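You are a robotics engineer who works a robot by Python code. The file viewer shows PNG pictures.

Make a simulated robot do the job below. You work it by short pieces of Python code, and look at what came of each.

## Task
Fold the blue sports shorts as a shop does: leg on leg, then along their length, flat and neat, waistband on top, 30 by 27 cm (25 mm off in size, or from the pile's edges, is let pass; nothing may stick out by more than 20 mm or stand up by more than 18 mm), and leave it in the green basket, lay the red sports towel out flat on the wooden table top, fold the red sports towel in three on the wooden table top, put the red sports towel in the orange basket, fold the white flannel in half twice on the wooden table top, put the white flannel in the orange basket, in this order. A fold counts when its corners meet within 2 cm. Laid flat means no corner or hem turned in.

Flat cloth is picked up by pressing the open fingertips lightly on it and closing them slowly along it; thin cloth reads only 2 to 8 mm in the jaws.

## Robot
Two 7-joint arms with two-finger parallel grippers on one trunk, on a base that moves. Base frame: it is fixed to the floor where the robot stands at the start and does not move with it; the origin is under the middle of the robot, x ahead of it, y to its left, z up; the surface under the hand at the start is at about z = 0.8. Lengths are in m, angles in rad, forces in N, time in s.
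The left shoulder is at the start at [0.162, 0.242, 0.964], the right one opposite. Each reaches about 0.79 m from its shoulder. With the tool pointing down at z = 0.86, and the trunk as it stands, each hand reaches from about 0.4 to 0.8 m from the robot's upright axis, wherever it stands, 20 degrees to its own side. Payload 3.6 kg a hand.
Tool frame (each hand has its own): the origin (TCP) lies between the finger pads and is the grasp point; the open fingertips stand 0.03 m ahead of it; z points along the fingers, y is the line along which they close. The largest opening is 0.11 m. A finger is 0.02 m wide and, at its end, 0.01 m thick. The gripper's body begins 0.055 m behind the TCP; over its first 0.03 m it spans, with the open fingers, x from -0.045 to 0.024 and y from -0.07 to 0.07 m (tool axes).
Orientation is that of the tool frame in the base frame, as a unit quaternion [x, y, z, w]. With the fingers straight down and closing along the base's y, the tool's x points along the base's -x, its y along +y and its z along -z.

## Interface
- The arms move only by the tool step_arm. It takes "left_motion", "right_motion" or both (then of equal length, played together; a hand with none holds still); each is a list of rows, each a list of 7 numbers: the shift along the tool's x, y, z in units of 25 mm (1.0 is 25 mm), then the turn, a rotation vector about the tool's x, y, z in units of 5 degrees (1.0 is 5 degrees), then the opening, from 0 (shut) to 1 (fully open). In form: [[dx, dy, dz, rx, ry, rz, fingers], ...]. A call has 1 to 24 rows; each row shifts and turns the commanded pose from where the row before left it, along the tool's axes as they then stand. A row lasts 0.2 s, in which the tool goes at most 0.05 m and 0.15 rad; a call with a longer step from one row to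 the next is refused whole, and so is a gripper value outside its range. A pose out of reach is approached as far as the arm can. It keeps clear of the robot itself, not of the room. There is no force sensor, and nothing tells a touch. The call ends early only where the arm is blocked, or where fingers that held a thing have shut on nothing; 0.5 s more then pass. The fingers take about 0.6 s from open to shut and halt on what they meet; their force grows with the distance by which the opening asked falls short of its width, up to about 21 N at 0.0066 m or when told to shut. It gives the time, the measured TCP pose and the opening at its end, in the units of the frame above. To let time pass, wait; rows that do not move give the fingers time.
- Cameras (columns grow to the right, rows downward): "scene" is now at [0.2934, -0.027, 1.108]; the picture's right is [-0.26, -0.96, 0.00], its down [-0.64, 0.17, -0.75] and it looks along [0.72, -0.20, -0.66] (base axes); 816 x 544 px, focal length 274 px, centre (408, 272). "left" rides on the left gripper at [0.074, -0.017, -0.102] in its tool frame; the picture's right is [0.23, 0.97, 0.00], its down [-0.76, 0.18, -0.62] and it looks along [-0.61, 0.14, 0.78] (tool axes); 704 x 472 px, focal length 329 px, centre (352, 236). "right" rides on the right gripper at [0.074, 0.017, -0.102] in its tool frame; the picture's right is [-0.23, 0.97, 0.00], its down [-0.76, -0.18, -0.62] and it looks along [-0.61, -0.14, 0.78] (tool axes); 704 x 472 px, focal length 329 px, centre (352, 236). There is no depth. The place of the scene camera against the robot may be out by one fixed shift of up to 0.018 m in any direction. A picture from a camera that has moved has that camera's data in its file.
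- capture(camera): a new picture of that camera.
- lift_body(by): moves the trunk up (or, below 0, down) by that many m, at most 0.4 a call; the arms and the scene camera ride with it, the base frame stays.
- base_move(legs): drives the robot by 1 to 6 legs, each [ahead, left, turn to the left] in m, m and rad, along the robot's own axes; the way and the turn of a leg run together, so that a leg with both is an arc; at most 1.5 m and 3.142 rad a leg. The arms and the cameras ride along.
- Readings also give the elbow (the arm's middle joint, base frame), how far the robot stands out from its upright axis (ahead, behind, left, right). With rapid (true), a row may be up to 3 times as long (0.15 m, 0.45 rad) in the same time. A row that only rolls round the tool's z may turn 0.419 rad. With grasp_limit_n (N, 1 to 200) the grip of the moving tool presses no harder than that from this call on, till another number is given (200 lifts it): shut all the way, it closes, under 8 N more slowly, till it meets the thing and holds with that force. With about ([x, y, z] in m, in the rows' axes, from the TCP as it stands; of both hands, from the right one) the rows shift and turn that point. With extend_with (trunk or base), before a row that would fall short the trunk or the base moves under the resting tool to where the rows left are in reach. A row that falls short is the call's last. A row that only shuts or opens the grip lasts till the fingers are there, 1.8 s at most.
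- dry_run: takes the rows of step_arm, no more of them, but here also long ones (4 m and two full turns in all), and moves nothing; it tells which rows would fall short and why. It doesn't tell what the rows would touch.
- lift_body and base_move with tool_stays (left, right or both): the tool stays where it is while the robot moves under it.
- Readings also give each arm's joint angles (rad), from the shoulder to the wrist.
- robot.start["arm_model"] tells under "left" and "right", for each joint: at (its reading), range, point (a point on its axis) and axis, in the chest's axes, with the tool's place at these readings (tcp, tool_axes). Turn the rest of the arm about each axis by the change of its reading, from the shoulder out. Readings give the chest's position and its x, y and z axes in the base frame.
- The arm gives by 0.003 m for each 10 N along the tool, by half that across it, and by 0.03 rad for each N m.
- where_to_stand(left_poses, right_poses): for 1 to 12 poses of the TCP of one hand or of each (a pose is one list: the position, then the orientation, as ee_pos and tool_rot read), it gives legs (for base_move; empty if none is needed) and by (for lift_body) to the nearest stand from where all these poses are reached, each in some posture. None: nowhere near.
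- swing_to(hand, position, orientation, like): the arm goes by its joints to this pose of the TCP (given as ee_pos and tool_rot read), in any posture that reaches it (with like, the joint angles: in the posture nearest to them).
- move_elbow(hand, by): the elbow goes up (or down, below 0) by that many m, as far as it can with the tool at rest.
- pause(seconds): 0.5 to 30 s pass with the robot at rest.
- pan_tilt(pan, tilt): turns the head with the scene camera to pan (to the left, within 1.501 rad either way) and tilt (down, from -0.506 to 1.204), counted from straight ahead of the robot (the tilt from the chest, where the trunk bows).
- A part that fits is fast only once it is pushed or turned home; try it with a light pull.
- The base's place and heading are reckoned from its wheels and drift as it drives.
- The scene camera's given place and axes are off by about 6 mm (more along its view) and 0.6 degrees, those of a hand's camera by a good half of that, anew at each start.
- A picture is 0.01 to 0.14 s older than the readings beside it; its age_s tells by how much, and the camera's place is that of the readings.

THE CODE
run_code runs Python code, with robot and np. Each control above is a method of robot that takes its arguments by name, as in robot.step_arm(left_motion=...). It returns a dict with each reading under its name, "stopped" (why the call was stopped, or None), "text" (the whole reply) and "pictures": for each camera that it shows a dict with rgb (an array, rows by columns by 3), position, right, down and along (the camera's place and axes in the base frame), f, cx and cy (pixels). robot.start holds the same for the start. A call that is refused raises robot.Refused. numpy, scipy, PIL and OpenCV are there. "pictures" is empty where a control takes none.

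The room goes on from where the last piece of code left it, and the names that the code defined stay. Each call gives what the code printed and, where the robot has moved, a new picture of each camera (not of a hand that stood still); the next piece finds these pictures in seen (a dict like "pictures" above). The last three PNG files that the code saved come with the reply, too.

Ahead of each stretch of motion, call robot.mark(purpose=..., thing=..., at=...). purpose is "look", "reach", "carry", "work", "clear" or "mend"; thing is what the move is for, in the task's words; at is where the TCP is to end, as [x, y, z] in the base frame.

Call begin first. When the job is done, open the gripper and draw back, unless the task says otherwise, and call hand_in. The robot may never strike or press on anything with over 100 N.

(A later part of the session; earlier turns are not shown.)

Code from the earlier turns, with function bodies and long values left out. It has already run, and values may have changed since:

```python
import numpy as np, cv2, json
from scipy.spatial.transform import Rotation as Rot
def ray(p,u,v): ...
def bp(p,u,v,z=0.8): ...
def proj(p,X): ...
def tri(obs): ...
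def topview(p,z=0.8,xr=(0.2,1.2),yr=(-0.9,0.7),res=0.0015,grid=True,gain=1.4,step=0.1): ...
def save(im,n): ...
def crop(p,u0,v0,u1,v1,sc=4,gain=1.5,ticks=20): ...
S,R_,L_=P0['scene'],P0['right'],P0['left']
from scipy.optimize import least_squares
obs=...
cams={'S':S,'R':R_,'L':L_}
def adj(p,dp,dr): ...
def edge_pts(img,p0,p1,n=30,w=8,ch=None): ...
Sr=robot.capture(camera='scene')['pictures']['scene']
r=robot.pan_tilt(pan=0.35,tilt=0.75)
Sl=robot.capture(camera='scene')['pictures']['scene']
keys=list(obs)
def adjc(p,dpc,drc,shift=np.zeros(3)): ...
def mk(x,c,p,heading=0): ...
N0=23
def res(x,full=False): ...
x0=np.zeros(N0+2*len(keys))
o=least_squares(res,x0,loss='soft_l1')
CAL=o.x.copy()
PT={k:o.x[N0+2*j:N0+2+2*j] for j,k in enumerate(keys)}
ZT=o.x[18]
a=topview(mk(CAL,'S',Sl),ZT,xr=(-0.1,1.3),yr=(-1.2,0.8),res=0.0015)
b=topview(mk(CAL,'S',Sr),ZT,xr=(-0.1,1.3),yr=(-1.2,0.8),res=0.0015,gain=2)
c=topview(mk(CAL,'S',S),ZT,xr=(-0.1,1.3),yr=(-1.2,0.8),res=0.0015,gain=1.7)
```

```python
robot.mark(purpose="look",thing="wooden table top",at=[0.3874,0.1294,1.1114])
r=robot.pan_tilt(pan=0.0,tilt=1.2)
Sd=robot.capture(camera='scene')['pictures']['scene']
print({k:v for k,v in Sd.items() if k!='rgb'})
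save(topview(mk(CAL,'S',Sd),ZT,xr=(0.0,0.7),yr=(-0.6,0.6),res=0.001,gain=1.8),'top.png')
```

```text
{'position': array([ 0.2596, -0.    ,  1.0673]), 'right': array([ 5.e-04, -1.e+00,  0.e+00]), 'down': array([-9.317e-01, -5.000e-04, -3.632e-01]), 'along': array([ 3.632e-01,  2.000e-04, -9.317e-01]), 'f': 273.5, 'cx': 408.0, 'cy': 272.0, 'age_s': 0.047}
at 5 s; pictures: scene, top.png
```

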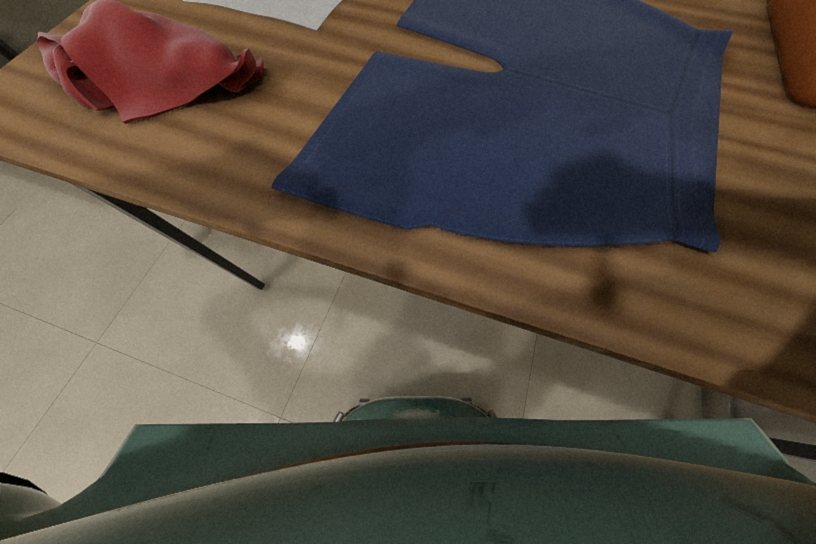

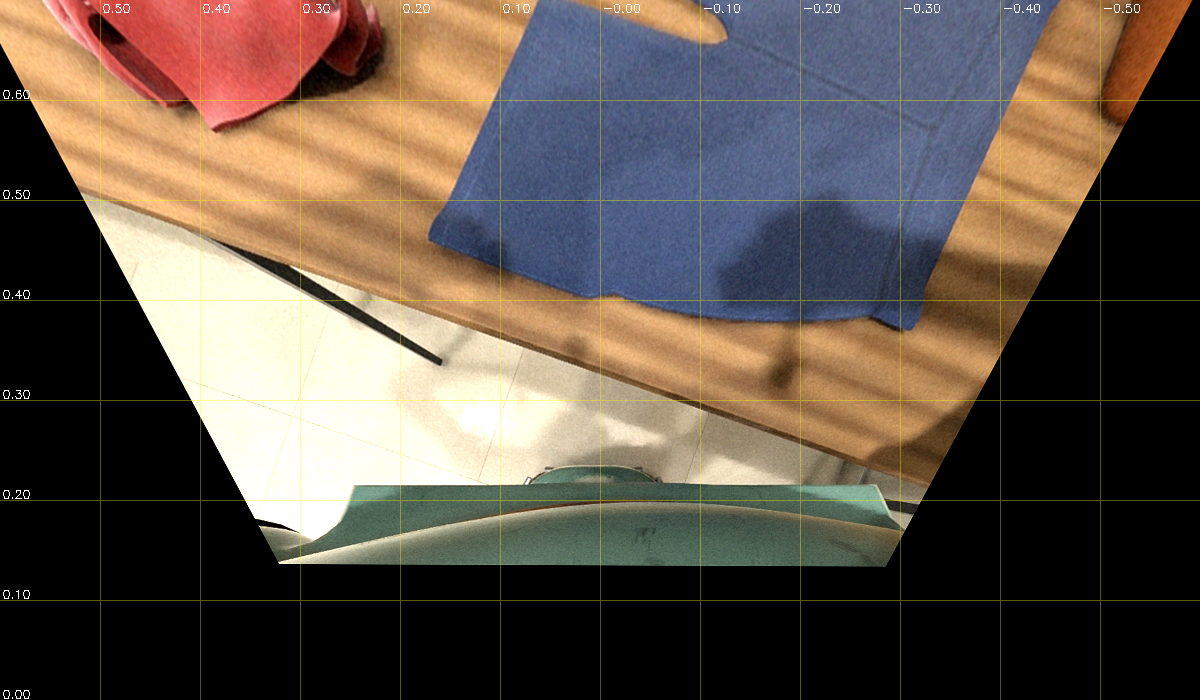

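```python
AM=robot.start['arm_model']
CH_P=np.array(robot.start['chest position']);CH_A=np.array(robot.start['chest axes']).T
def fk(hand,q,allp=False):
    m=AM[hand];Rm=np.eye(3);t=np.zeros(3);pts=[]
    for i in range(7):
        a=np.array(m['axis'][i]);a=a/np.linalg.norm(a);p=np.array(m['point'][i])
        pts.append(Rm@p+t)
        Ri=Rot.from_rotvec(a*(q[i]-m['at'][i])).as_matrix()
        t=Rm@(p-Ri@p)+t;Rm=Rm@Ri
    pos=Rm@np.array(m['tcp'])+t;Rt=Rm@np.array(m['tool_axes']).T
    if allp: return CH_P+CH_A@pos,CH_A@Rt,[CH_P+CH_A@p for p in pts]
    return CH_P+CH_A@pos,CH_A@Rt
for h in('left','right'):
    p,Rm,pts=fk(h,AM[h]['at'],True);print(p.round(4),Rot.from_matrix(Rm).as_quat().round(3),np.round(pts,3).tolist())
def ik(hand,pos,Rm,q0=None):
    m=AM[hand];lo,hi=np.array(m['range']).T
    q0=np.clip(np.array(m['at'] if q0 is None else q0),lo+1e-3,hi-1e-3)
    def f(q):
        p,Rq=fk(hand,q)
        return np.r_[(p-pos)*100,Rot.from_matrix(Rq@Rm.T).as_rotvec()*20,(q-q0)*0.02]
    o=least_squares(f,q0,bounds=(lo,hi),max_nfev=60)
    p,Rq=fk(hand,o.x)
    return o.x,np.linalg.norm(p-pos),np.linalg.norm(Rot.from_matrix(Rq@Rm.T).as_rotvec())
RD=np.diag([-1.,1,-1])
def ori(yaw=0,tilt=0,side=0):
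    # yaw deg about z; tilt: fingers lean ahead (about closing axis); side: fingers lean to the left
    return Rot.from_euler('z',yaw,degrees=True).as_matrix()@Rot.from_euler('y',-tilt,degrees=True).as_matrix()@Rot.from_euler('x',side,degrees=True).as_matrix()@RD
print(ori(0,30)[:,2])
for tilt in(0,15,25,35,45):
    for x in np.arange(0.95,0.7,-0.01):
        q,e,er=ik('left',np.array([x,0.24,0.81+0.03*np.cos(np.radians(tilt))]),ori(0,tilt))
        if e<0.001 and er<0.005: print(tilt,round(x,2),q.round(2));break
    for x in np.arange(0.25,0.6,0.01):
        q,e,er=ik('left',np.array([x,0.24,0.84]),ori(0,tilt))
        if e<0.001 and er<0.005: print('  min',tilt,round(x,2),q.round(2));break
for tilt in (0,20,35):
    H=PT['H']+np.array([-0.03,-0.015]);J=PT['J']+np.array([0,0.03])
    qq=Rot.from_matrix(ori(-24,tilt)).as_quat().tolist()
    r=robot.where_to_stand(left_poses=[[*H,0.84,*qq]],right_poses=[[*J,0.84,*qq]]);print(tilt,r['text'])
```

```text
[0.3868 0.1294 1.1121] [0.003 1.    0.003 0.001] [[0.162, 0.174, 0.965], [0.162, 0.242, 0.965], [0.214, 0.292, 1.024], [0.341, 0.386, 1.177], [0.367, 0.31, 1.232], [0.386, 0.128, 1.302], [0.386, 0.129, 1.247]]
[ 0.3667 -0.1861  1.1191] [ 0.001  1.     0.004 -0.002] [[0.162, -0.174, 0.965], [0.162, -0.242, 0.965], [0.204, -0.305, 1.019], [0.311, -0.432, 1.164], [0.339, -0.362, 1.225], [0.367, -0.188, 1.309], [0.367, -0.187, 1.254]]
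[ 0.5        0.        -0.8660254]
  min 0 0.4 [ 2.31  1.15 -1.64  2.49 -1.94  1.96 -2.43]
15 0.75 [ 2.29  0.49 -1.98  1.1  -1.78  1.48 -3.  ]
  min 15 0.45 [ 2.29  1.15 -1.64  2.5  -2.18  1.86 -2.39]
25 0.81 [ 2.28  0.35 -2.15  0.87 -1.57  1.19 -3.  ]
  min 25 0.48 [ 2.27  1.15 -1.67  2.51 -2.35  1.79 -2.33]
35 0.85 [ 2.06  0.35 -1.68  0.75 -2.04  1.19 -3.  ]
  min 35 0.51 [ 2.28  1.15 -1.75  2.51 -2.54  1.69 -2.24]
45 0.89 [ 1.99  0.26 -1.6   0.54 -2.08  0.96 -3.  ]
  min 45 0.54 [ 2.57  1.07 -2.18  2.51 -2.7   1.45 -1.96]
0 legs: None
by: None
20 legs: None
by: None
35 legs: [[0.225, -0.075, 0.0], [0.0, 0.0, -0.524]]
by: 0.2
at 5 s; pictures: scene
```

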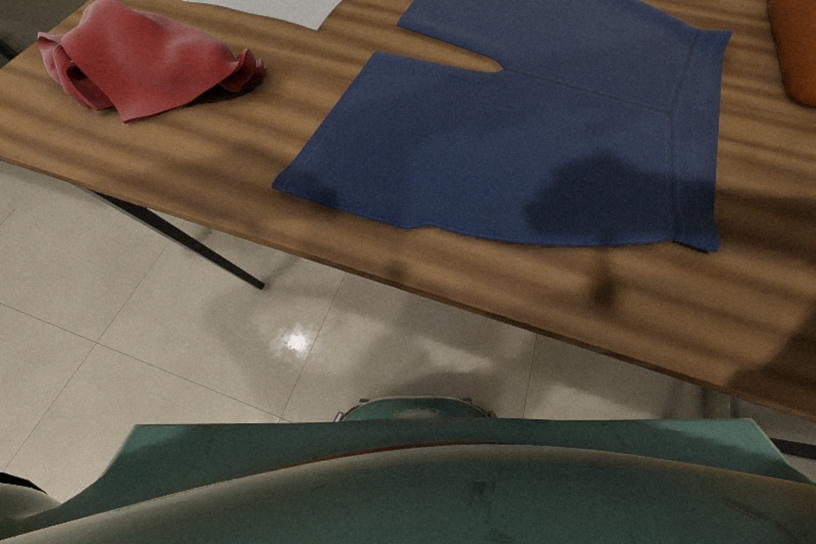

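```python
def Q(Rm): return Rot.from_matrix(Rm).as_quat().tolist()
for x in (0.7,0.75,0.8,0.85,0.9,0.95,1.0,1.05,1.1,1.2,1.4):
    r=robot.where_to_stand(left_poses=[[x,0.24,0.84,*Q(ori(0,0))]]);print(x,r['text'].replace('\n',' '))
for x in (0.7,0.75,0.8,0.85,0.9,0.95,1.0):
    r=robot.where_to_stand(left_poses=[[x,0.24,0.84,*Q(ori(0,0))]],right_poses=[[x,-0.24,0.84,*Q(ori(0,0))]]);print('both',x,r['text'].replace('\n',' '))
def state(r,h): return np.array(r[h+'_ee_pos']),Rot.from_quat(r[h+'_tool_rot']).as_matrix()
def row(p0,R0,p1,R1,g):
    return [*(R0.T@(p1-p0)/0.025),*(Rot.from_matrix(R0.T@R1).as_rotvec()/np.radians(5)),g]
p0,R0=state(robot.start,'left')
for x,t in((0.72,0),(0.76,0),(0.8,0),(0.8,20),(0.85,30),(0.9,35)):
    r=robot.dry_run(left_motion=[row(p0,R0,np.array([x,0.24,0.84]),ori(0,t),1)]);print(x,t,r['text'])
```

```text
0.7 legs: [[0.075, 0.075, 0.0]] by: 0.0
0.75 legs: [[0.075, 0.075, 0.0], [0.0, 0.0, -0.262]] by: 0.0
0.8 legs: [[0.075, 0.075, 0.0], [0.0, 0.0, -0.524]] by: 0.0
0.85 legs: [[0.15, 0.075, 0.0], [0.0, 0.0, -0.524]] by: 0.1
0.9 legs: [[0.3, 0.15, 0.0], [0.0, 0.0, -0.524]] by: 0.2
0.95 legs: [[0.3, 0.15, 0.0], [0.0, 0.0, -0.524]] by: 0.2
1.0 legs: [[0.3, 0.225, 0.0], [0.0, 0.0, -1.047]] by: 0.2
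1.05 legs: [[0.3, 0.225, 0.0], [0.0, 0.0, -1.047]] by: 0.2
1.1 legs: [[0.375, 0.45, 0.0], [0.0, 0.0, -1.571]] by: 0.2
1.2 legs: [[0.9, 0.675, 0.0], [0.0, 0.0, -1.571]] by: 0.2
1.4 legs: [[0.9, 0.675, 0.0], [0.0, 0.0, -1.571]] by: 0.2
both 0.7 legs: [[0.075, 0.075, 0.0]] by: 0.0
both 0.75 legs: [[0.225, 0.0, 0.0]] by: 0.2
both 0.8 legs: [[0.3, 0.15, 0.0]] by: 0.2
both 0.85 legs: [[0.3, 0.15, 0.0]] by: 0.2
both 0.9 legs: [[0.3, 0.15, 0.0]] by: 0.2
both 0.95 legs: None by: None
both 1.0 legs: None by: None
0.72 0 left hand would fall short: row 1 (row 1: joint 7 at its end (1 is at the shoulder); short by 0.094 m and 0.0 rad; another posture of the arm reaches the last pose; with extend_with the robot looks for a place from which the rows are in reach)
0.76 0 left hand would fall short: row 1 (row 1: joint 7 at its end (1 is at the shoulder); short by 0.157 m and 0.0 rad; another posture of the arm reaches the last pose; with extend_with the robot looks for a place from which the rows are in reach)
0.8 0 left hand would fall short: row 1 (row 1: joint 7 at its end (1 is at the shoulder); short by 0.216 m and 0.0 rad; no clear posture reaches the last pose from here; it does with the base 0.1 m ahead and 0.0 to the left; it does with the tool turned by [0.0, -0.524, 0.0] rad about the base axes; with extend_with the robot looks for a place from which the rows are in reach)
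0.8 20 left hand would fall short: row 1 (row 1: joint 7 at its end (1 is at the shoulder); short by 0.033 m and 0.017 rad; another posture of the arm reaches the last pose; with extend_with the robot looks for a place from which the rows are in reach)
0.85 30 left hand would fall short: row 1 (row 1: joint 7 at its end (1 is at the shoulder); short by 0.03 m and 0.035 rad; another posture of the arm reaches the last pose; with extend_with the robot looks for a place from which the rows are in reach)
0.9 35 left hand would fall short: row 1 (row 1: joint 7 at its end (1 is at the shoulder); short by 0.08 m and 0.087 rad; no clear posture reaches the last pose from here; it does with the base 0.1 m ahead and 0.0 to the left; with extend_with the robot looks for a place from which the rows are in reach)
at 5 s; pictures: scene
```

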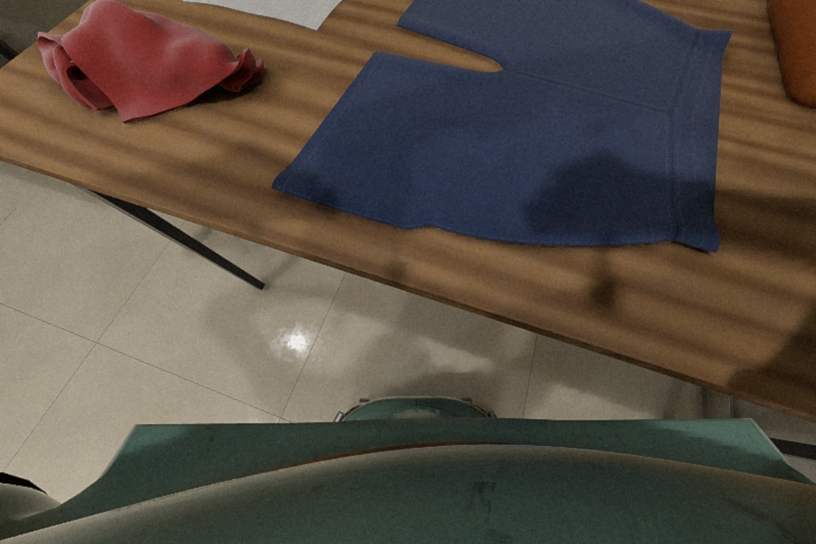

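```python
rng=np.random.default_rng(0)
def ik_all(hand,pos,Rm,n=25):
    lo,hi=np.array(AM[hand]['range']).T;out=[]
    for i in range(n):
        q,e,er=ik(hand,np.array(pos),Rm,rng.uniform(lo,hi))
        if e<0.001 and er<0.005:
            pts=fk(hand,q,True)[2]
            out.append((q.round(2).tolist(),pts[3].round(2).tolist()))
    return sorted(out,key=lambda a:(np.sign(a[0][5]),a[0][2]))
for pos,Rm in(([0.6,0.24,0.64],ori(0,0)),([0.78,0.24,0.64],ori(0,25)),([0.42,0.24,0.64],ori(0,0))):
    print(pos)
    for s_ in ik_all('left',pos,Rm,20): print('  ',s_)
for z in (0.5,0.6,0.7,0.8,0.9,1.0,1.2,1.4):
  for x in (0.45,0.6,0.7):
    r=robot.where_to_stand(left_poses=[[x-0.6,0.24,z,*Q(ori(0,0))]],right_poses=[[x-0.6,-0.24,z,*Q(ori(0,0))]])
    print(z,x,r['text'].replace('\n',' '),end=' | ')
  print()
```

```text
[0.6, 0.24, 0.64]
   ([1.33, 0.69, -1.06, 1.61, 1.76, -2.02, 1.44], [0.37, 0.42, 0.82])
   ([1.02, 0.42, -0.48, 1.61, 1.7, -2.57, 1.54], [0.35, 0.36, 0.74])
   ([1.01, 0.4, -0.46, 1.61, 1.69, -2.6, 1.55], [0.35, 0.35, 0.74])
   ([0.95, 0.25, -0.27, 1.61, 1.7, -2.86, 1.61], [0.34, 0.31, 0.72])
   ([2.28, 0.51, -2.51, 1.61, -1.49, 0.93, -2.55], [0.44, 0.38, 1.02])
   ([2.07, 0.68, -2.14, 1.61, -1.85, 1.24, -2.59], [0.42, 0.42, 0.97])
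   ([1.8, 0.76, -1.74, 1.61, -2.17, 1.53, -2.7], [0.4, 0.43, 0.92])
   ([1.77, 0.76, -1.7, 1.61, -2.2, 1.56, -2.72], [0.4, 0.44, 0.91])
   ([0.95, -0.25, 0.27, 1.61, 1.45, 2.86, 1.54], [0.34, 0.17, 0.72])
   ([-0.93, 2.57, 0.75, 1.61, -1.62, 1.03, -2.55], [0.43, 0.39, 1.01])
[0.78, 0.24, 0.64]
   ([1.99, 0.36, -2.27, 0.96, 1.91, -0.76, 0.88], [0.46, 0.33, 0.95])
   ([1.53, 0.43, -1.17, 0.96, 1.28, -1.31, 0.9], [0.43, 0.35, 0.85])
   ([1.53, 0.43, -1.17, 0.96, 1.28, -1.31, 0.9], [0.43, 0.35, 0.85])
   ([1.52, 0.42, -1.15, 0.96, 1.27, -1.32, 0.89], [0.43, 0.35, 0.84])
   ([1.32, 0.26, -0.58, 0.96, 0.93, -1.53, 0.75], [0.42, 0.31, 0.8])
   ([1.86, 0.43, -1.94, 0.96, -1.96, 0.94, -2.71], [0.45, 0.35, 0.92])
   ([1.94, -0.4, 2.13, 0.96, 1.33, 0.84, 2.24], [0.46, 0.14, 0.94])
   ([1.94, -0.4, 2.13, 0.96, 1.33, 0.84, 2.24], [0.46, 0.14, 0.94])
   ([2.09, -0.27, 2.57, 0.96, 0.95, 0.6, 2.39], [0.47, 0.17, 0.97])
[0.42, 0.24, 0.64]
   ([2.11, 0.96, -2.27, 2.33, 1.55, -1.29, 1.79], [0.36, 0.49, 0.97])
   ([2.1, 0.97, -2.26, 2.33, 1.55, -1.3, 1.79], [0.36, 0.49, 0.97])
   ([1.55, 1.08, -1.63, 2.33, 1.63, -1.68, 1.8], [0.32, 0.5, 0.89])
   ([0.64, 0.77, -0.55, 2.33, 1.86, -2.53, 1.95], [0.24, 0.45, 0.74])
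   ([-0.66, 2.57, 0.35, 2.33, 1.39, -0.73, 1.86], [0.41, 0.4, 1.07])
   ([-0.66, 2.57, 0.35, 2.33, 1.39, -0.73, 1.86], [0.41, 0.4, 1.07])
   ([2.34, 0.8, -2.57, 2.33, -2.2, 1.03, -1.88], [0.39, 0.45, 1.02])
   ([2.27, 0.86, -2.47, 2.33, -2.24, 1.12, -1.95], [0.38, 0.47, 1.0])
   ([0.6, 0.73, -0.49, 2.33, 2.86, 2.64, 2.94], [0.23, 0.44, 0.73])
   ([0.55, 0.64, -0.41, 2.33, 2.59, 2.86, 2.66], [0.22, 0.42, 0.71])
0.5 0.45 legs: [] by: 0.0 | 0.5 0.6 legs: [[-0.15, 0.0, 0.0]] by: 0.0 | 0.5 0.7 legs: [] by: 0.0 | 
0.6 0.45 legs: [] by: 0.0 | 0.6 0.6 legs: [] by: 0.1 | 0.6 0.7 legs: [] by: 0.1 | 
0.7 0.45 legs: [] by: 0.0 | 0.7 0.6 legs: [] by: 0.2 | 0.7 0.7 legs: [] by: 0.2 | 
0.8 0.45 legs: [] by: 0.0 | 0.8 0.6 legs: [[0.075, 0.075, 0.0]] by: 0.0 | 0.8 0.7 legs: [] by: 0.3 | 
0.9 0.45 legs: [] by: 0.0 | 0.9 0.6 legs: [[0.075, 0.075, 0.0]] by: 0.0 | 0.9 0.7 legs: [] by: 0.4 | 
1.0 0.45 legs: [] by: 0.0 | 1.0 0.6 legs: [] by: 0.0 | 1.0 0.7 legs: [[-0.15, 0.0, 0.0]] by: 0.0 | 
1.2 0.45 legs: [] by: 0.1 | 1.2 0.6 legs: [] by: 0.0 | 1.2 0.7 legs: [] by: 0.1 | 
1.4 0.45 legs: [] by: 0.2 | 1.4 0.6 legs: [] by: 0.2 | 1.4 0.7 legs: [] by: 0.3 |
at 5 s; pictures: scene
```

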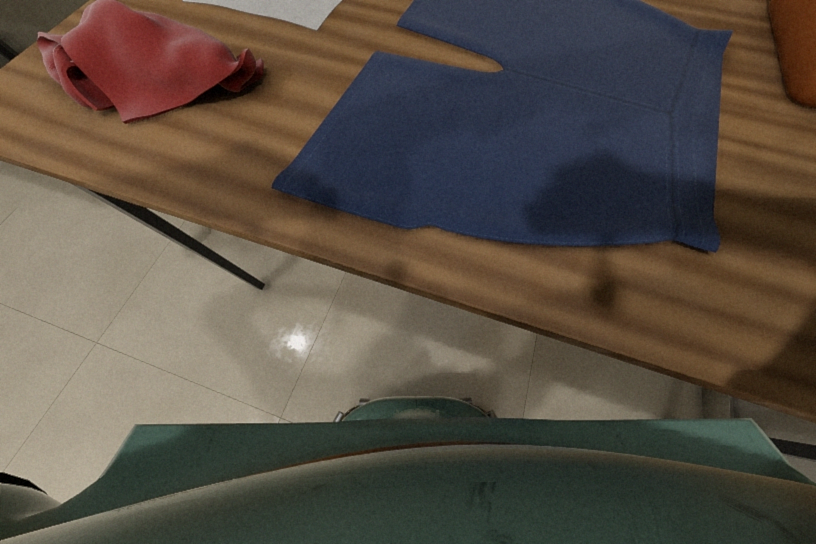

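```python
robot.mark(purpose="reach",thing="blue sports shorts",at=[0.39,0.13,1.31])
r=robot.lift_body(by=0.2);print(r['text'])
Sd2=robot.capture(camera='scene')['pictures']['scene']
r=robot.pan_tilt(pan=-0.25,tilt=0.6)
S2=robot.capture(camera='scene')['pictures']['scene']
L2=robot.capture(camera='left')['pictures']['left'];R2=robot.capture(camera='right')['pictures']['right']
save(Sd2['rgb'],'Sd2.png')
for p in (Sd2,S2): print({k:v for k,v in p.items() if k!='rgb'})
```

```text
t: 7.9
left_ee_pos: [0.388, 0.1292, 1.3109]
left_tool_rot: [0.003, 1.0, 0.004, 0.003]
left_finger_gap: 0.11
left_joint angles: [2.656, 0.494, -1.712, 1.564, -1.66, 2.389, -2.913]
left_elbow: [0.2549, 0.364, 1.396]
right_ee_pos: [0.3681, -0.187, 1.3182]
right_tool_rot: [0.005, 1.0, 0.009, -0.001]
right_finger_gap: 0.11
right_joint angles: [2.775, 0.656, -1.817, 1.656, -1.632, 2.423, -3.009]
right_elbow: [0.2182, -0.4101, 1.393]
trunk travel left (down, up): [-0.286, 0.477]
robot x, y, heading: [0.0007, -0.0002, -0.002]
stands out: [0.44, 0.27, 0.44, 0.48]
chest position: [0.0591, 0.0, 1.1716]
chest axes: [[0.9868, 0.0, -0.1622], [0.0, 1.0, 0.0], [0.1622, 0.0, 0.9868]]
head pan, tilt: [0.0, 1.199]
{'position': array([1.5080e-01, 1.0000e-04, 1.2766e+00]), 'right': array([ 4.e-04, -1.e+00,  0.e+00]), 'down': array([-9.318e-01, -4.000e-04, -3.630e-01]), 'along': array([ 3.630e-01,  1.000e-04, -9.318e-01]), 'f': 273.5, 'cx': 408.0, 'cy': 272.0, 'age_s': 0.022}
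{'position': array([ 0.1902, -0.0266,  1.33  ]), 'right': array([-2.462e-01, -9.692e-01,  1.000e-04]), 'down': array([-0.5483,  0.1392, -0.8246]), 'along': array([ 0.7992, -0.2031, -0.5657]), 'f': 273.5, 'cx': 408.0, 'cy': 272.0, 'age_s': 0.023}
at 9 s; pictures: scene, right, left, Sd2.png
```

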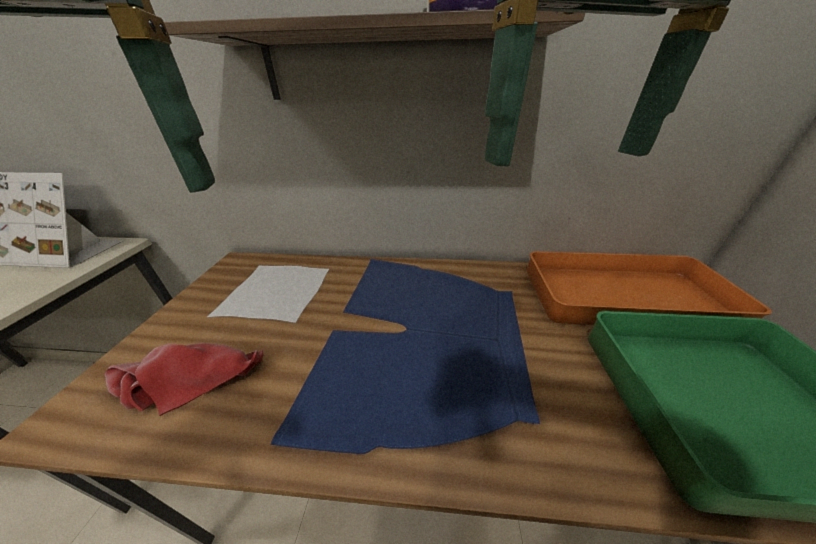

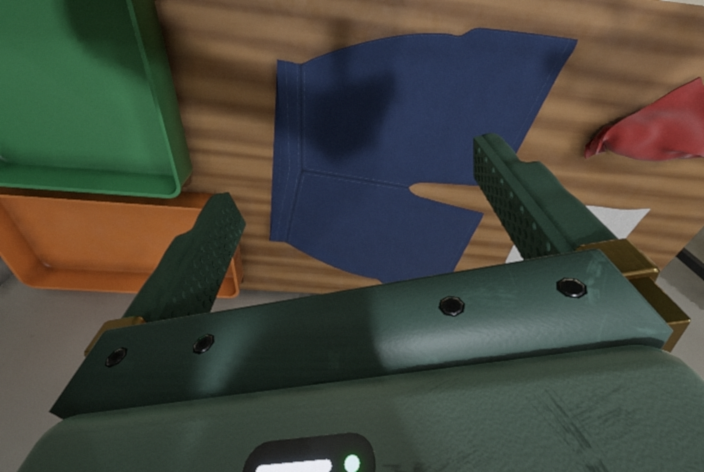

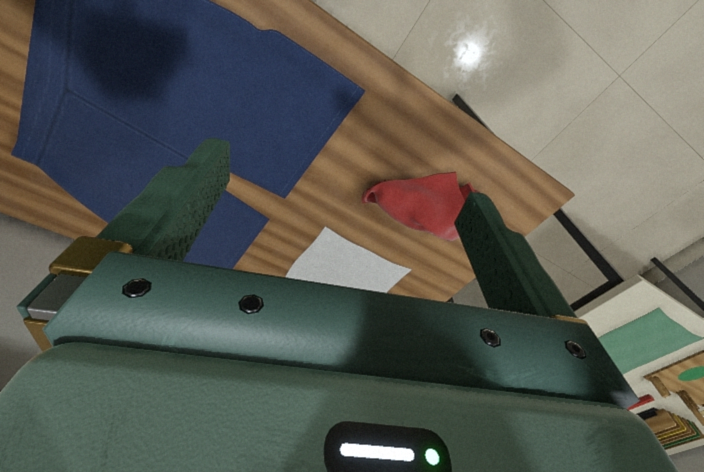

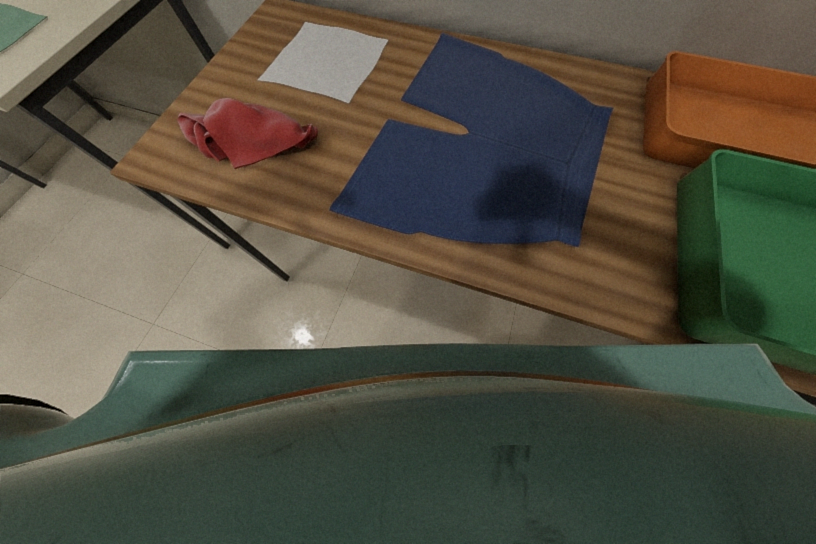

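```python
from scipy.spatial import cKDTree
from scipy import ndimage as ndi
def blue_score(p):
    im=cv2.GaussianBlur(p['rgb'].astype(np.float32),(0,0),0.6)
    return im[...,2]-im[...,0],im
def outline(p,name='blue',minlen=100):
    sc,im=blue_score(p)
    nrm=sc/(im.sum(2)+30)
    m=((nrm>0.08)&(im[...,2]>im[...,1]*1.15)).astype(np.uint8)
    m=cv2.morphologyEx(m,cv2.MORPH_OPEN,np.ones((2,2),np.uint8),anchor=(0,0)) if False else m
    n,lab,st,_=cv2.connectedComponentsWithStats(m)
    out=[]
    for i in range(1,n):
        if st[i,4]<1500: continue
        cs,_=cv2.findContours((lab==i).astype(np.uint8),cv2.RETR_EXTERNAL,cv2.CHAIN_APPROX_NONE)
        c=max(cs,key=len)[:,0].astype(np.float32)
        cs_=ndi.gaussian_filter1d(c,2.0,axis=0,mode='wrap');t=np.roll(cs_,-1,0)-np.roll(cs_,1,0);t/=np.linalg.norm(t,axis=1)[:,None]+1e-9
        nn=np.stack([-t[:,1],t[:,0]],1)
        ss=np.arange(-3.5,3.51,0.25,dtype=np.float32)
        pts=(cs_[:,None]+ss[None,:,None]*nn[:,None]).astype(np.float32)
        v=cv2.remap(im[...,0],pts[...,0],pts[...,1],cv2.INTER_LINEAR);s2=cv2.remap(sc,pts[...,0],pts[...,1],cv2.INTER_LINEAR)
        for k in range(len(c)):
            if s2[k,0]>10 and s2[k,-1]<-20 and v[k,-1]-v[k,0]>25:
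                mid=(v[k,0]+v[k,-1])/2;j=np.argmax(v[k]>mid)
                s=ss[j-1]+0.25*(mid-v[k,j-1])/(v[k,j]-v[k,j-1]+1e-6)
                out.append(cs_[k]+s*nn[k]+0.5)
    return np.array(out)
def bpn(p,uv,z):
    d=p['along']+np.outer((uv[:,0]-p['cx'])/p['f'],p['right'])+np.outer((uv[:,1]-p['cy'])/p['f'],p['down'])
    return p['position']+d*((z-p['position'][2])/d[:,2])[:,None]
views={'S':S,'Sl':Sl,'Sr':Sr,'Sd':Sd,'Sd2':Sd2,'S2':S2,'R':R_,'L':L_,'R2':R2,'L2':L2}
OL={k:outline(p) for k,p in views.items()};print({k:len(v) for k,v in OL.items()})
def res2(x):
    W={k:bpn(mk(x,k,views[k]),OL[k],x[18])[:,:2] for k in views}
    r=[]
    for k in views:
        for (ref,i,j,jj) in PAIRS[k]:
            a=W[k][i];b=W[ref][j];t=W[ref][jj[:,1]]-W[ref][jj[:,0]];t/=np.linalg.norm(t,axis=1)[:,None]+1e-9
            r+=list(((a-b)[:,0]*t[:,1]-(a-b)[:,1]*t[:,0])/(0.004*(1.114-x[18])/0.3))
    r+=list(x[0:3]/np.array([0.003,0.003,0.005]))+list(x[3:6]/0.007)+list(x[6:9]/0.003)+list(x[9:12]/0.005)+list(x[12:15]/0.003)+list(x[15:18]/0.005)+[x[19]]+list(x[20:23]/0.01)
    return np.array(r)
x=CAL[:23].copy()
for it in range(4):
    W={k:bpn(mk(x,k,views[k]),OL[k],x[18])[:,:2] for k in views}
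    PAIRS={}
    for k in views:
        PAIRS[k]=[]
        for ref in('S','Sd2','R2'):
            if ref==k: continue
            i=np.arange(0,len(W[k]),8);d,j=cKDTree(W[ref]).query(W[k][i])
            jj=np.clip(np.stack([j-3,j+3],1),0,len(W[ref])-1)
            ok=(d<(0.015 if it<2 else 0.007))&(np.linalg.norm(W[ref][jj[:,0]]-W[ref][jj[:,1]],axis=1)<0.04)
            PAIRS[k].append((ref,i[ok],j[ok],jj[ok]))
    o=least_squares(res2,x,loss='soft_l1',f_scale=1.0);x=o.x;print(x.round(4),np.sqrt(np.mean(o.fun[:-23]**2))*4)
CAL2=x.copy()
im=topview(mk(x,'S',Sd2),x[18],xr=(0.3,1.15),yr=(-0.6,0.3),res=0.0008)
for n_,k in enumerate(views):
    W=bpn(mk(x,k,views[k]),OL[k],x[18])
    col={'S':(255,255,0),'R':(255,0,0),'L':(0,255,0)}[k[0]]
    for w in W[::2]:
        rr,cc=int((1.15-w[0])/0.0008),int((0.3-w[1])/0.0008)
        if 0<=rr<im.shape[0] and 0<=cc<im.shape[1]: im[rr,cc]=col
save(im,'top.png')
```

```text
{'S': 1109, 'Sl': 932, 'Sr': 901, 'Sd': 937, 'Sd2': 833, 'S2': 823, 'R': 851, 'L': 473, 'R2': 898, 'L2': 644}
[-3.300e-03 -3.600e-03 -3.500e-03 -5.300e-03 -7.900e-03  1.280e-02
 -2.000e-04 -1.700e-03  5.200e-03 -5.000e-04 -5.300e-03 -7.300e-03
 -5.000e-04 -1.300e-03  8.000e-04  4.700e-03  5.000e-04 -4.900e-03
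  7.975e-01  0.000e+00 -9.000e-03  4.900e-03 -6.800e-03] 1.0942928391732771
[-3.300e-03 -3.600e-03 -3.500e-03 -5.300e-03 -8.000e-03  1.280e-02
 -2.000e-04 -1.700e-03  5.100e-03 -6.000e-04 -5.500e-03 -7.300e-03
 -5.000e-04 -1.300e-03  7.000e-04  4.800e-03  5.000e-04 -5.000e-03
  7.974e-01 -0.000e+00 -9.000e-03  4.800e-03 -6.800e-03] 1.1062342567358456
[-3.400e-03 -3.600e-03 -3.500e-03 -5.200e-03 -7.900e-03  1.280e-02
 -4.000e-04 -1.500e-03  4.800e-03 -8.000e-04 -5.300e-03 -6.800e-03
 -3.000e-04 -1.000e-03  4.000e-04  4.700e-03  4.000e-04 -5.000e-03
  7.978e-01  0.000e+00 -9.000e-03  4.900e-03 -6.300e-03] 0.9704730990631453
[-3.400e-03 -3.600e-03 -3.500e-03 -5.200e-03 -7.900e-03  1.280e-02
 -4.000e-04 -1.500e-03  4.800e-03 -8.000e-04 -5.200e-03 -6.800e-03
 -3.000e-04 -1.000e-03  4.000e-04  4.600e-03  4.000e-04 -5.000e-03
  7.978e-01  0.000e+00 -9.000e-03  4.900e-03 -6.300e-03] 0.9713827600195898
at 9 s; pictures: top.png
```

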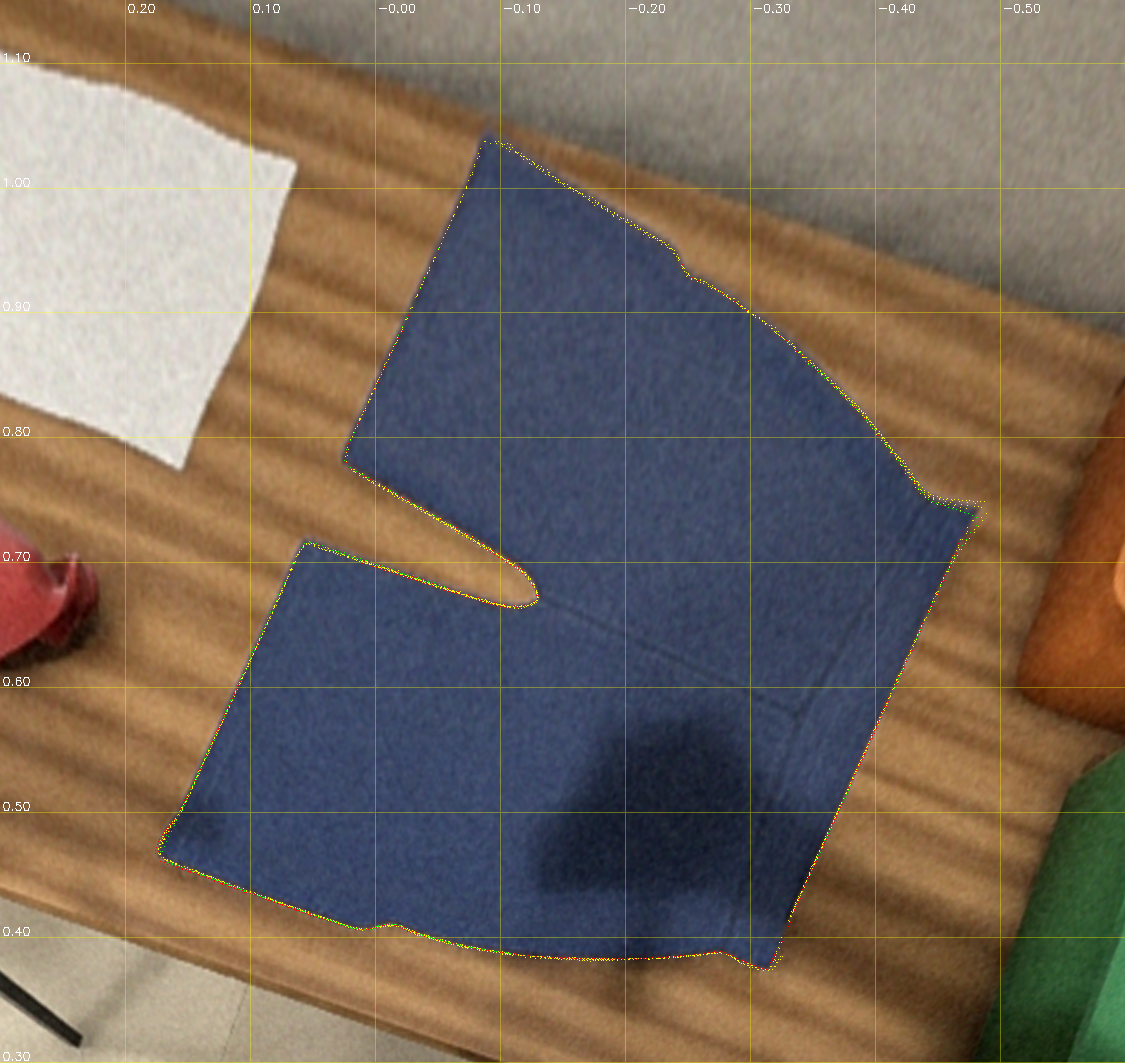

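```python
CAL=CAL2;ZT=0.7975
def C(p,c='S',heading=0): return mk(CAL,c,p,heading)
PT={}
for k in obs:
    c=list(obs[k])[0]
    PT[k]=np.mean([bp(C(cams[c],c),obs[k][c][0]+.5,obs[k][c][1]+.5,ZT)[:2] for c in obs[k]],0)
# table edge
e1=bp(C(Sl),178,221.5,ZT);e2=bp(C(S),780.5,540.5,ZT);e3=bp(C(Sl),398,133,ZT)
print(e1,e2,e3,np.degrees(np.arctan2(e1[0]-e2[0],e1[1]-e2[1])))
TH=-np.arctan2(e1[0]-e2[0],e1[1]-e2[1])
U=np.array([np.cos(TH),np.sin(TH),0]);V=np.array([-np.sin(TH),np.cos(TH),0])
def uv(p): p=np.asarray(p);return np.array([p[0]*U[0]+p[1]*U[1],p[0]*V[0]+p[1]*V[1]]+([p[2]] if len(p)>2 else []))
def W3(u,v,z): return U*u+V*v+np.array([0,0,z])
for k in PT: print(k,PT[k].round(4),uv(PT[k]).round(4))
print(uv(e1),uv(e2),uv(e3))
def tview(p,z=None,ur=(0.25,1.1),vr=(-0.9,0.9),res=0.0014,gain=1.6,step=0.1,grid=True):
    z=ZT if z is None else z
    Rz=Rot.from_euler('z',-TH).as_matrix();q=dict(p)
    for k in('position','right','down','along'): q[k]=Rz@p[k]
    q['cx']=p['cx']-0.5;q['cy']=p['cy']-0.5
    return topview(q,z,xr=ur,yr=vr,res=res,gain=gain,step=step,grid=grid)
save(tview(C(S2)),'t1.png')
save(tview(C(S2),z=ZT+0.075,vr=(-0.9,-0.1),res=0.001),'t2.png')
save(tview(C(Sr),z=ZT+0.075,vr=(-0.9,-0.1),res=0.001),'t3.png')
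```

```text
[0.57018055 0.65868571 0.7975    ] [ 0.22729106 -0.30626643  0.7975    ] [1.24087359 0.43179764 0.7975    ] 19.562339635200722
A [0.4643 0.1729] [0.3796 0.3184]
B [ 0.4105 -0.0126] [0.391  0.1256]
C [ 0.3738 -0.3144] [ 0.4575 -0.1711]
D [ 0.5771 -0.3393] [ 0.6574 -0.1265]
E [ 0.6714 -0.1308] [0.6764 0.1015]
F [0.7177 0.0573] [0.6571 0.2943]
G [ 0.389  -0.2776] [ 0.4594 -0.1313]
H [ 1.043  -0.0878] [1.0122 0.2665]
I [0.7814 0.0251] [0.7279 0.2853]
J [ 0.7462 -0.4898] [ 0.8671 -0.2117]
K [0.7721 0.1528] [0.6764 0.4025]
M [1.016  0.0606] [0.937  0.3973]
N [1.1078 0.3044] [0.942  0.6578]
T [0.5702 0.6635] [0.3152 0.8161]
[0.3167192  0.81157973 0.7975    ] [ 0.3167192  -0.21248366  0.7975    ] [1.02466777 0.82235784 0.7975    ]
at 9 s; pictures: t1.png, t2.png, t3.png
```

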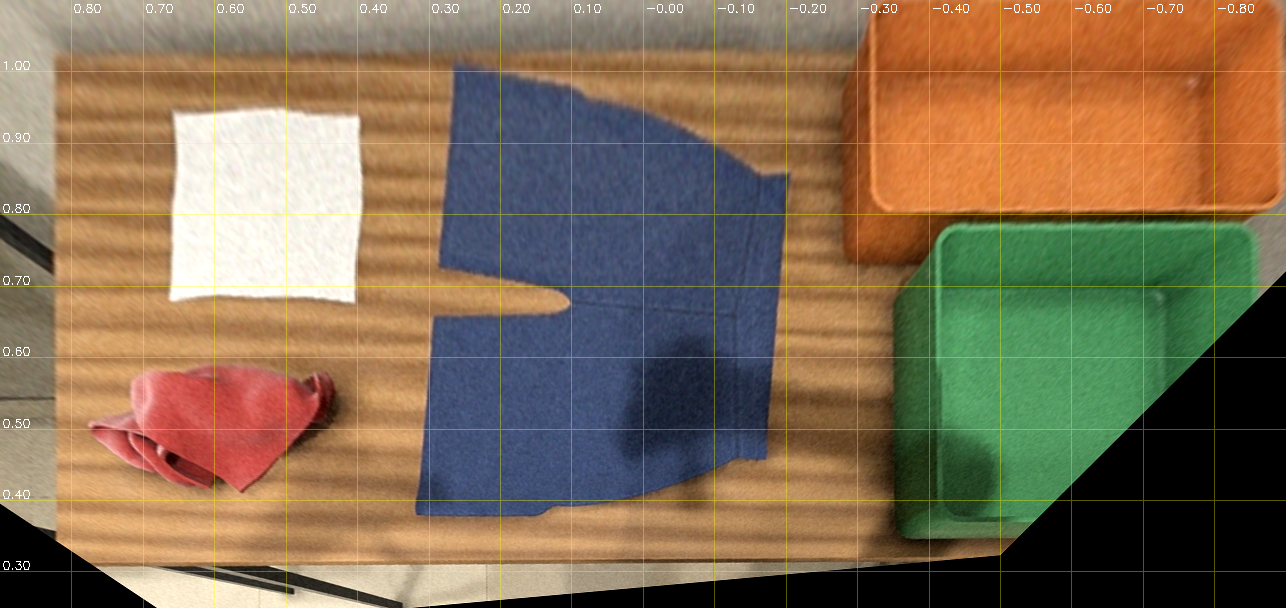

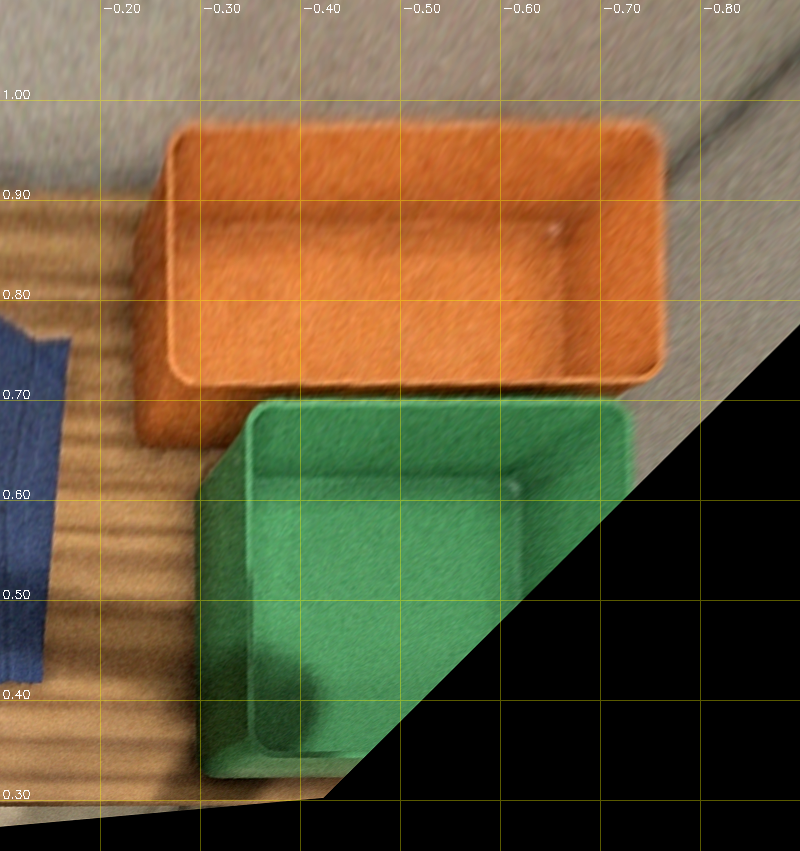

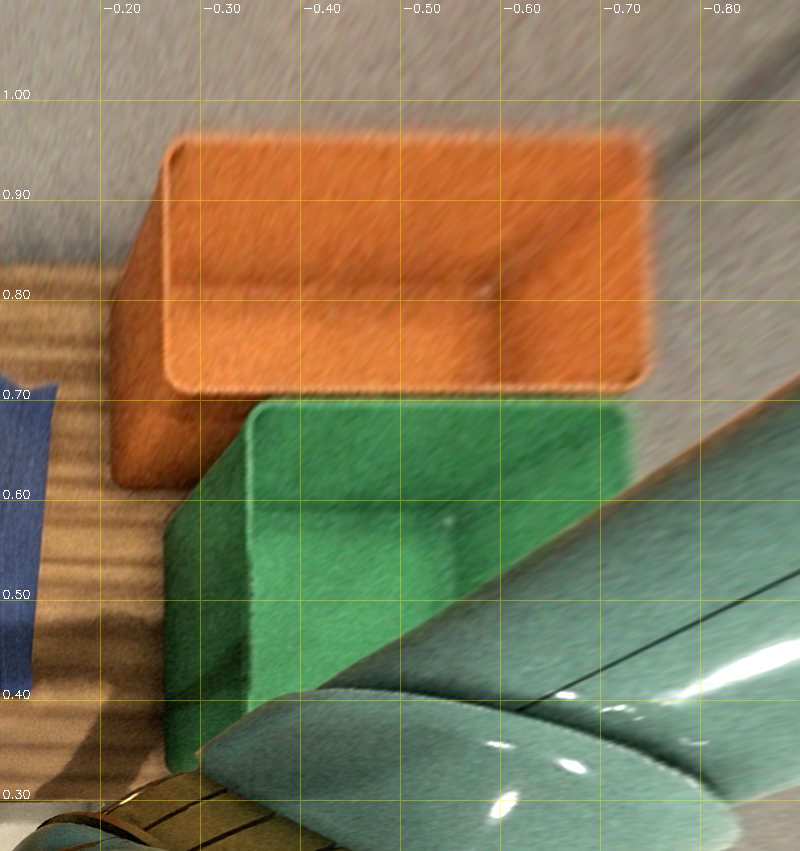

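```python
from scipy.spatial.transform import Slerp
# shelf
p=C(S2)
for uvp in[(300,44),(450,40)]:
    o_,d=ray(p,*uvp)
    for wu in(1.04,1.08):
        X=o_+d*(wu-o_@U)/(d@U);o2,d2=ray(p,uvp[0],{300:30,450:25}[uvp[0]]);print(wu,uv(X).round(3),uv(o2+d2*(X[2]-o2[2])/d2[2]).round(3))
LAST=r
def upd(r):
    global LAST,CH_P,CH_A
    LAST=r;CH_P=np.array(r['chest position']);CH_A=np.array(r['chest axes']).T
    return r
upd(r)
def hd(): return LAST['robot x, y, heading'][2]
CMD={};GR={'left':1.0,'right':1.0}
def sync(h=None):
    for k in(['left','right'] if h is None else [h]): CMD[k]=state(LAST,k)
sync()
def ot(yaw=0,tilt=0,side=0): return ori(np.degrees(TH)+yaw,tilt,side)
def brief(r=None):
    r=r or LAST
    for h in('left','right'):
        p,Rm=state(r,h)
        print(h,'uv',uv(p).round(4),'err mm',(uv(p-CMD[h][0])*1000).round(1),'rot err',np.degrees(Rot.from_matrix(Rm@CMD[h][1].T).as_rotvec()).round(1),'gap',r[h+'_finger_gap'],'q',np.round(r[h+'_joint angles'],2).tolist(),'elbow',uv(r[h+'_elbow']).round(2))
    b=r['robot x, y, heading'];print('t',r['t'],'base uv',uv(b[:2]).round(4),'rel heading',round(np.degrees(b[2]-TH),2),'chest z',r['chest position'][2],'stopped',r['stopped'])
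def mkrows(h,poses):
    p0,R0=CMD[h];rows=[]
    for p1,R1,g in poses:
        rows.append([float(a) for a in row(p0,R0,p1,R1,g)]);p0,R0=p1,R1
    return rows
def play(left=None,right=None,dry=False,quiet=False,**kw):
    ps={k:v for k,v in(('left',left),('right',right)) if v is not None}
    n=len(next(iter(ps.values())))
    if dry:
        idx=np.unique(np.round(np.linspace(0,n-1,min(n,24))).astype(int))
        r=robot.dry_run(**{h+'_motion':mkrows(h,[v[i] for i in idx]) for h,v in ps.items()});print('DRY',r['text']);return r
    nch=int(np.ceil(n/24));b=np.round(np.linspace(0,n,nch+1)).astype(int)
    for a,e in zip(b[:-1],b[1:]):
        r=upd(robot.step_arm(**{h+'_motion':mkrows(h,v[a:e]) for h,v in ps.items()},**kw))
        for h,v in ps.items(): CMD[h]=(v[e-1][0].copy(),v[e-1][1].copy());GR[h]=v[e-1][2]
        if r['stopped']: print('STOPPED',r['stopped']);break
    if not quiet: brief(r)
    return r
from scipy.interpolate import PchipInterpolator
def path(ways,v=0.04,w=0.12,n=None,ease=0.5):
    # ways: {hand:[(p,R,g),...]} same count; smooth curve from the commanded pose through them
    full={h:[(CMD[h][0],CMD[h][1],GR[h])]+[(np.array(p,float),R,g) for p,R,g in ws] for h,ws in ways.items()}
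    m=len(next(iter(full.values())))
    seg=[max(max(np.linalg.norm(f[i+1][0]-f[i][0])/v,Rot.from_matrix(f[i][1].T@f[i+1][1]).magnitude()/w,0.3) for f in full.values()) for i in range(m-1)]
    T=np.r_[0,np.cumsum(seg)]
    fixed=n is not None
    if n is None: n=max(2,int(np.ceil(T[-1]*(1+0.25*ease))))
    while True:
        s=np.arange(1,n+1)/n;s=(1-ease)*s+ease*(3*s**2-2*s**3);t=np.clip(s*T[-1],0,T[-1])
        out={};ok=True
        for h,f in full.items():
            P=PchipInterpolator(T,np.array([a[0] for a in f]))(t);Rs=Slerp(T,Rot.from_matrix([a[1] for a in f]))(t).as_matrix();G=np.interp(t,T,[a[2] for a in f])
            out[h]=[(P[i],Rs[i],float(np.clip(G[i],0,1))) for i in range(n)]
            rw=np.array(mkrows(h,out[h]))
            if np.linalg.norm(rw[:,:3],axis=1).max()*0.025>0.0495 or np.linalg.norm(rw[:,3:6],axis=1).max()*np.radians(5)>0.148: ok=False
        if ok: return out
        n+=1
def go(left=None,right=None,v=0.04,w=0.12,n=None,ease=0.5,**kw):
    ways={k:x for k,x in(('left',left),('right',right)) if x is not None}
    return play(**path(ways,v,w,n,ease),**kw)
def leg_to(u,v,relh):
    b=LAST['robot x, y, heading'];th=TH+np.radians(relh)-b[2]
    d=Rot.from_euler('z',-b[2]).apply(W3(u,v,0)-np.array([b[0],b[1],0]))[:2]
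    if abs(th)>1e-4:
        Vm=np.array([[np.sin(th),-(1-np.cos(th))],[1-np.cos(th),np.sin(th)]])/th;d=np.linalg.solve(Vm,d)
    return [float(d[0]),float(d[1]),float(th)]
def drive(u,v,relh,**kw):
    r=upd(robot.base_move(legs=[leg_to(u,v,relh)],**kw));sync();brief();return r
def cap(c):
    p=robot.capture(camera=c)['pictures'][c]
    return mk(CAL,c[0].upper(),p,hd())
def ik_at(h,p,Rm,u,v,relh,q0=None):
    # IK from a planned stand with the present trunk height
    global CH_P,CH_A
    sv=(CH_P,CH_A);b=LAST['robot x, y, heading']
    Rz=Rot.from_euler('z',TH+np.radians(relh)-b[2]).as_matrix()
    CH_P=Rz@(sv[0]-np.array([b[0],b[1],0]))+W3(u,v,0);CH_A=Rz@sv[1]
    try:
        q,e,er=ik(h,np.array(p),Rm,LAST[h+'_joint angles'] if q0 is None else q0);el=uv(fk(h,q,True)[2][3])
    finally: CH_P,CH_A=sv
    return q.round(2),round(e*1000,1),round(np.degrees(er),1),el.round(2)
for relh in(-10,-15):
  for t in(10,15,20,25,30):
    print(relh,t,ik_at('left',W3(0.997,0.235,0.828),ot(-4.7,t),0.23,0.03,relh),ik_at('right',W3(0.85,-0.175,0.828),ot(-4.7,t),0.23,0.03,relh))
for ub in(0.1,0.05,0.0):
    print(ub,ik_at('left',W3(0.39,0.28,0.83),ot(-4.7,35),ub,0.05,-5),ik_at('right',W3(0.47,-0.13,0.83),ot(-4.7,35),ub,0.05,-5))
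```

```text
1.04 [1.04  0.395 1.412] [0.832 0.305 1.412]
1.08 [1.08  0.411 1.416] [0.862 0.317 1.416]
1.04 [1.04  0.02  1.411] [0.826 0.028 1.411]
1.08 [1.08  0.019 1.414] [0.856 0.027 1.414]
-10 10 (array([ 1.62,  0.37, -2.12,  0.61, -1.57,  1.02, -3.  ]), np.float64(24.0), np.float64(8.7), array([0.65, 0.29, 1.12])) (array([ 1.57,  0.11, -1.89,  0.8 , -1.91,  1.27, -2.85]), np.float64(0.0), np.float64(0.0), array([ 0.57, -0.28,  1.11]))
-10 15 (array([ 1.6 ,  0.38, -2.1 ,  0.61, -1.57,  0.96, -3.  ]), np.float64(16.7), np.float64(6.0), array([0.65, 0.3 , 1.12])) (array([ 1.58,  0.17, -1.88,  0.94, -2.02,  1.19, -2.7 ]), np.float64(0.0), np.float64(0.0), array([ 0.56, -0.3 ,  1.11]))
-10 20 (array([ 1.59,  0.39, -2.08,  0.61, -1.57,  0.9 , -3.  ]), np.float64(9.4), np.float64(3.3), array([0.65, 0.3 , 1.11])) (array([ 1.57,  0.23, -1.87,  1.05, -2.15,  1.13, -2.55]), np.float64(0.0), np.float64(0.0), array([ 0.56, -0.32,  1.11]))
-10 25 (array([ 1.58,  0.4 , -2.06,  0.6 , -1.57,  0.83, -3.  ]), np.float64(2.3), np.float64(0.8), array([0.65, 0.3 , 1.11])) (array([ 1.56,  0.27, -1.86,  1.15, -2.28,  1.08, -2.42]), np.float64(0.0), np.float64(0.0), array([ 0.55, -0.33,  1.11]))
-10 30 (array([ 1.53,  0.47, -1.91,  0.72, -1.82,  0.78, -2.86]), np.float64(0.0), np.float64(0.0), array([0.65, 0.32, 1.1 ])) (array([ 1.57,  0.29, -1.9 ,  1.23, -2.4 ,  1.03, -2.26]), np.float64(0.0), np.float64(0.0), array([ 0.55, -0.34,  1.11]))
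-15 10 (array([ 1.63,  0.51, -2.12,  0.7 , -1.57,  1.03, -3.  ]), np.float64(16.6), np.float64(6.6), array([0.67, 0.3 , 1.13])) (array([ 1.6 , -0.13, -2.13,  0.52, -1.57,  1.2 , -3.  ]), np.float64(1.3), np.float64(0.4), array([ 0.55, -0.24,  1.11]))
-15 15 (array([ 1.62,  0.53, -2.11,  0.7 , -1.57,  0.97, -3.  ]), np.float64(9.6), np.float64(3.8), array([0.67, 0.3 , 1.12])) (array([ 1.55, -0.02, -1.89,  0.71, -1.93,  1.19, -2.84]), np.float64(0.0), np.float64(0.0), array([ 0.55, -0.27,  1.1 ]))
-15 20 (array([ 1.61,  0.54, -2.09,  0.71, -1.57,  0.91, -3.  ]), np.float64(2.8), np.float64(1.1), array([0.67, 0.31, 1.12])) (array([ 1.56,  0.05, -1.88,  0.87, -2.06,  1.11, -2.67]), np.float64(0.0), np.float64(0.0), array([ 0.54, -0.29,  1.1 ]))
-15 25 (array([ 1.55,  0.61, -1.9 ,  0.8 , -1.81,  0.88, -2.9 ]), np.float64(0.0), np.float64(0.0), array([0.66, 0.33, 1.11])) (array([ 1.55,  0.1 , -1.87,  0.98, -2.2 ,  1.06, -2.52]), np.float64(0.0), np.float64(0.0), array([ 0.54, -0.31,  1.1 ]))
-15 30 (array([ 1.55,  0.66, -1.91,  0.92, -1.94,  0.78, -2.71]), np.float64(0.0), np.float64(0.0), array([0.66, 0.34, 1.11])) (array([ 1.54,  0.14, -1.88,  1.08, -2.33,  1.  , -2.36]), np.float64(0.0), np.float64(0.0), array([ 0.53, -0.32,  1.1 ]))
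0.1 (array([-0.76,  0.7 ,  0.18,  2.51, -2.86,  1.  , -3.  ]), np.float64(32.7), np.float64(15.8), array([0.05, 0.5 , 1.  ])) (array([ 2.01,  0.19, -2.57,  2.3 , -2.86,  1.33, -1.03]), np.float64(11.5), np.float64(6.8), array([ 0.46, -0.27,  1.23]))
0.05 (array([-0.46,  0.95,  0.04,  2.49, -2.86,  1.23, -2.84]), np.float64(25.4), np.float64(15.2), array([0.09, 0.54, 1.  ])) (array([ 2.  ,  0.25, -2.57,  2.18, -2.86,  1.21, -1.09]), np.float64(5.6), np.float64(3.7), array([ 0.4 , -0.28,  1.23]))
0.0 (array([ 1.66,  1.21, -2.16,  2.38, -2.86,  1.17, -1.98]), np.float64(18.7), np.float64(12.0), array([0.25, 0.56, 1.14])) (array([ 1.99,  0.27, -2.57,  2.04, -2.86,  1.09, -1.12]), np.float64(0.5), np.float64(0.4), array([ 0.35, -0.29,  1.22]))
at 9 s; pictures: none, as the robot has not moved
```

```python
robot.mark(purpose="reach",thing="blue sports shorts",at=W3(0.64,0.07,1.31).round(3).tolist())
print(leg_to(0.232,0.03,-13))
drive(0.232,0.03,-13)
r=upd(robot.pan_tilt(pan=0.2,tilt=0.9))
s1=cap('scene')
save(tview(s1,vr=(-0.4,0.5),res=0.0009),'t1.png')
```

```text
[0.23582674027434541, 0.017156906981267653, -0.5663200387869018]
left uv [0.6355 0.0717 1.3115] err mm [0. 0. 0.] rot err [0. 0. 0.] gap 0.11 q [2.66, 0.49, -1.71, 1.56, -1.66, 2.39, -2.92] elbow [0.56 0.33 1.4 ]
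right uv [ 0.5465 -0.2325  1.3186] err mm [0. 0. 0.] rot err [0. 0. 0.] gap 0.11 q [2.78, 0.66, -1.82, 1.66, -1.63, 2.42, -3.01] elbow [ 0.35 -0.42  1.39]
t 12.9 base uv [0.2263 0.0299] rel heading -12.58 chest z 1.1716 stopped None
at 14 s; pictures: scene, right, left, t1.png
```

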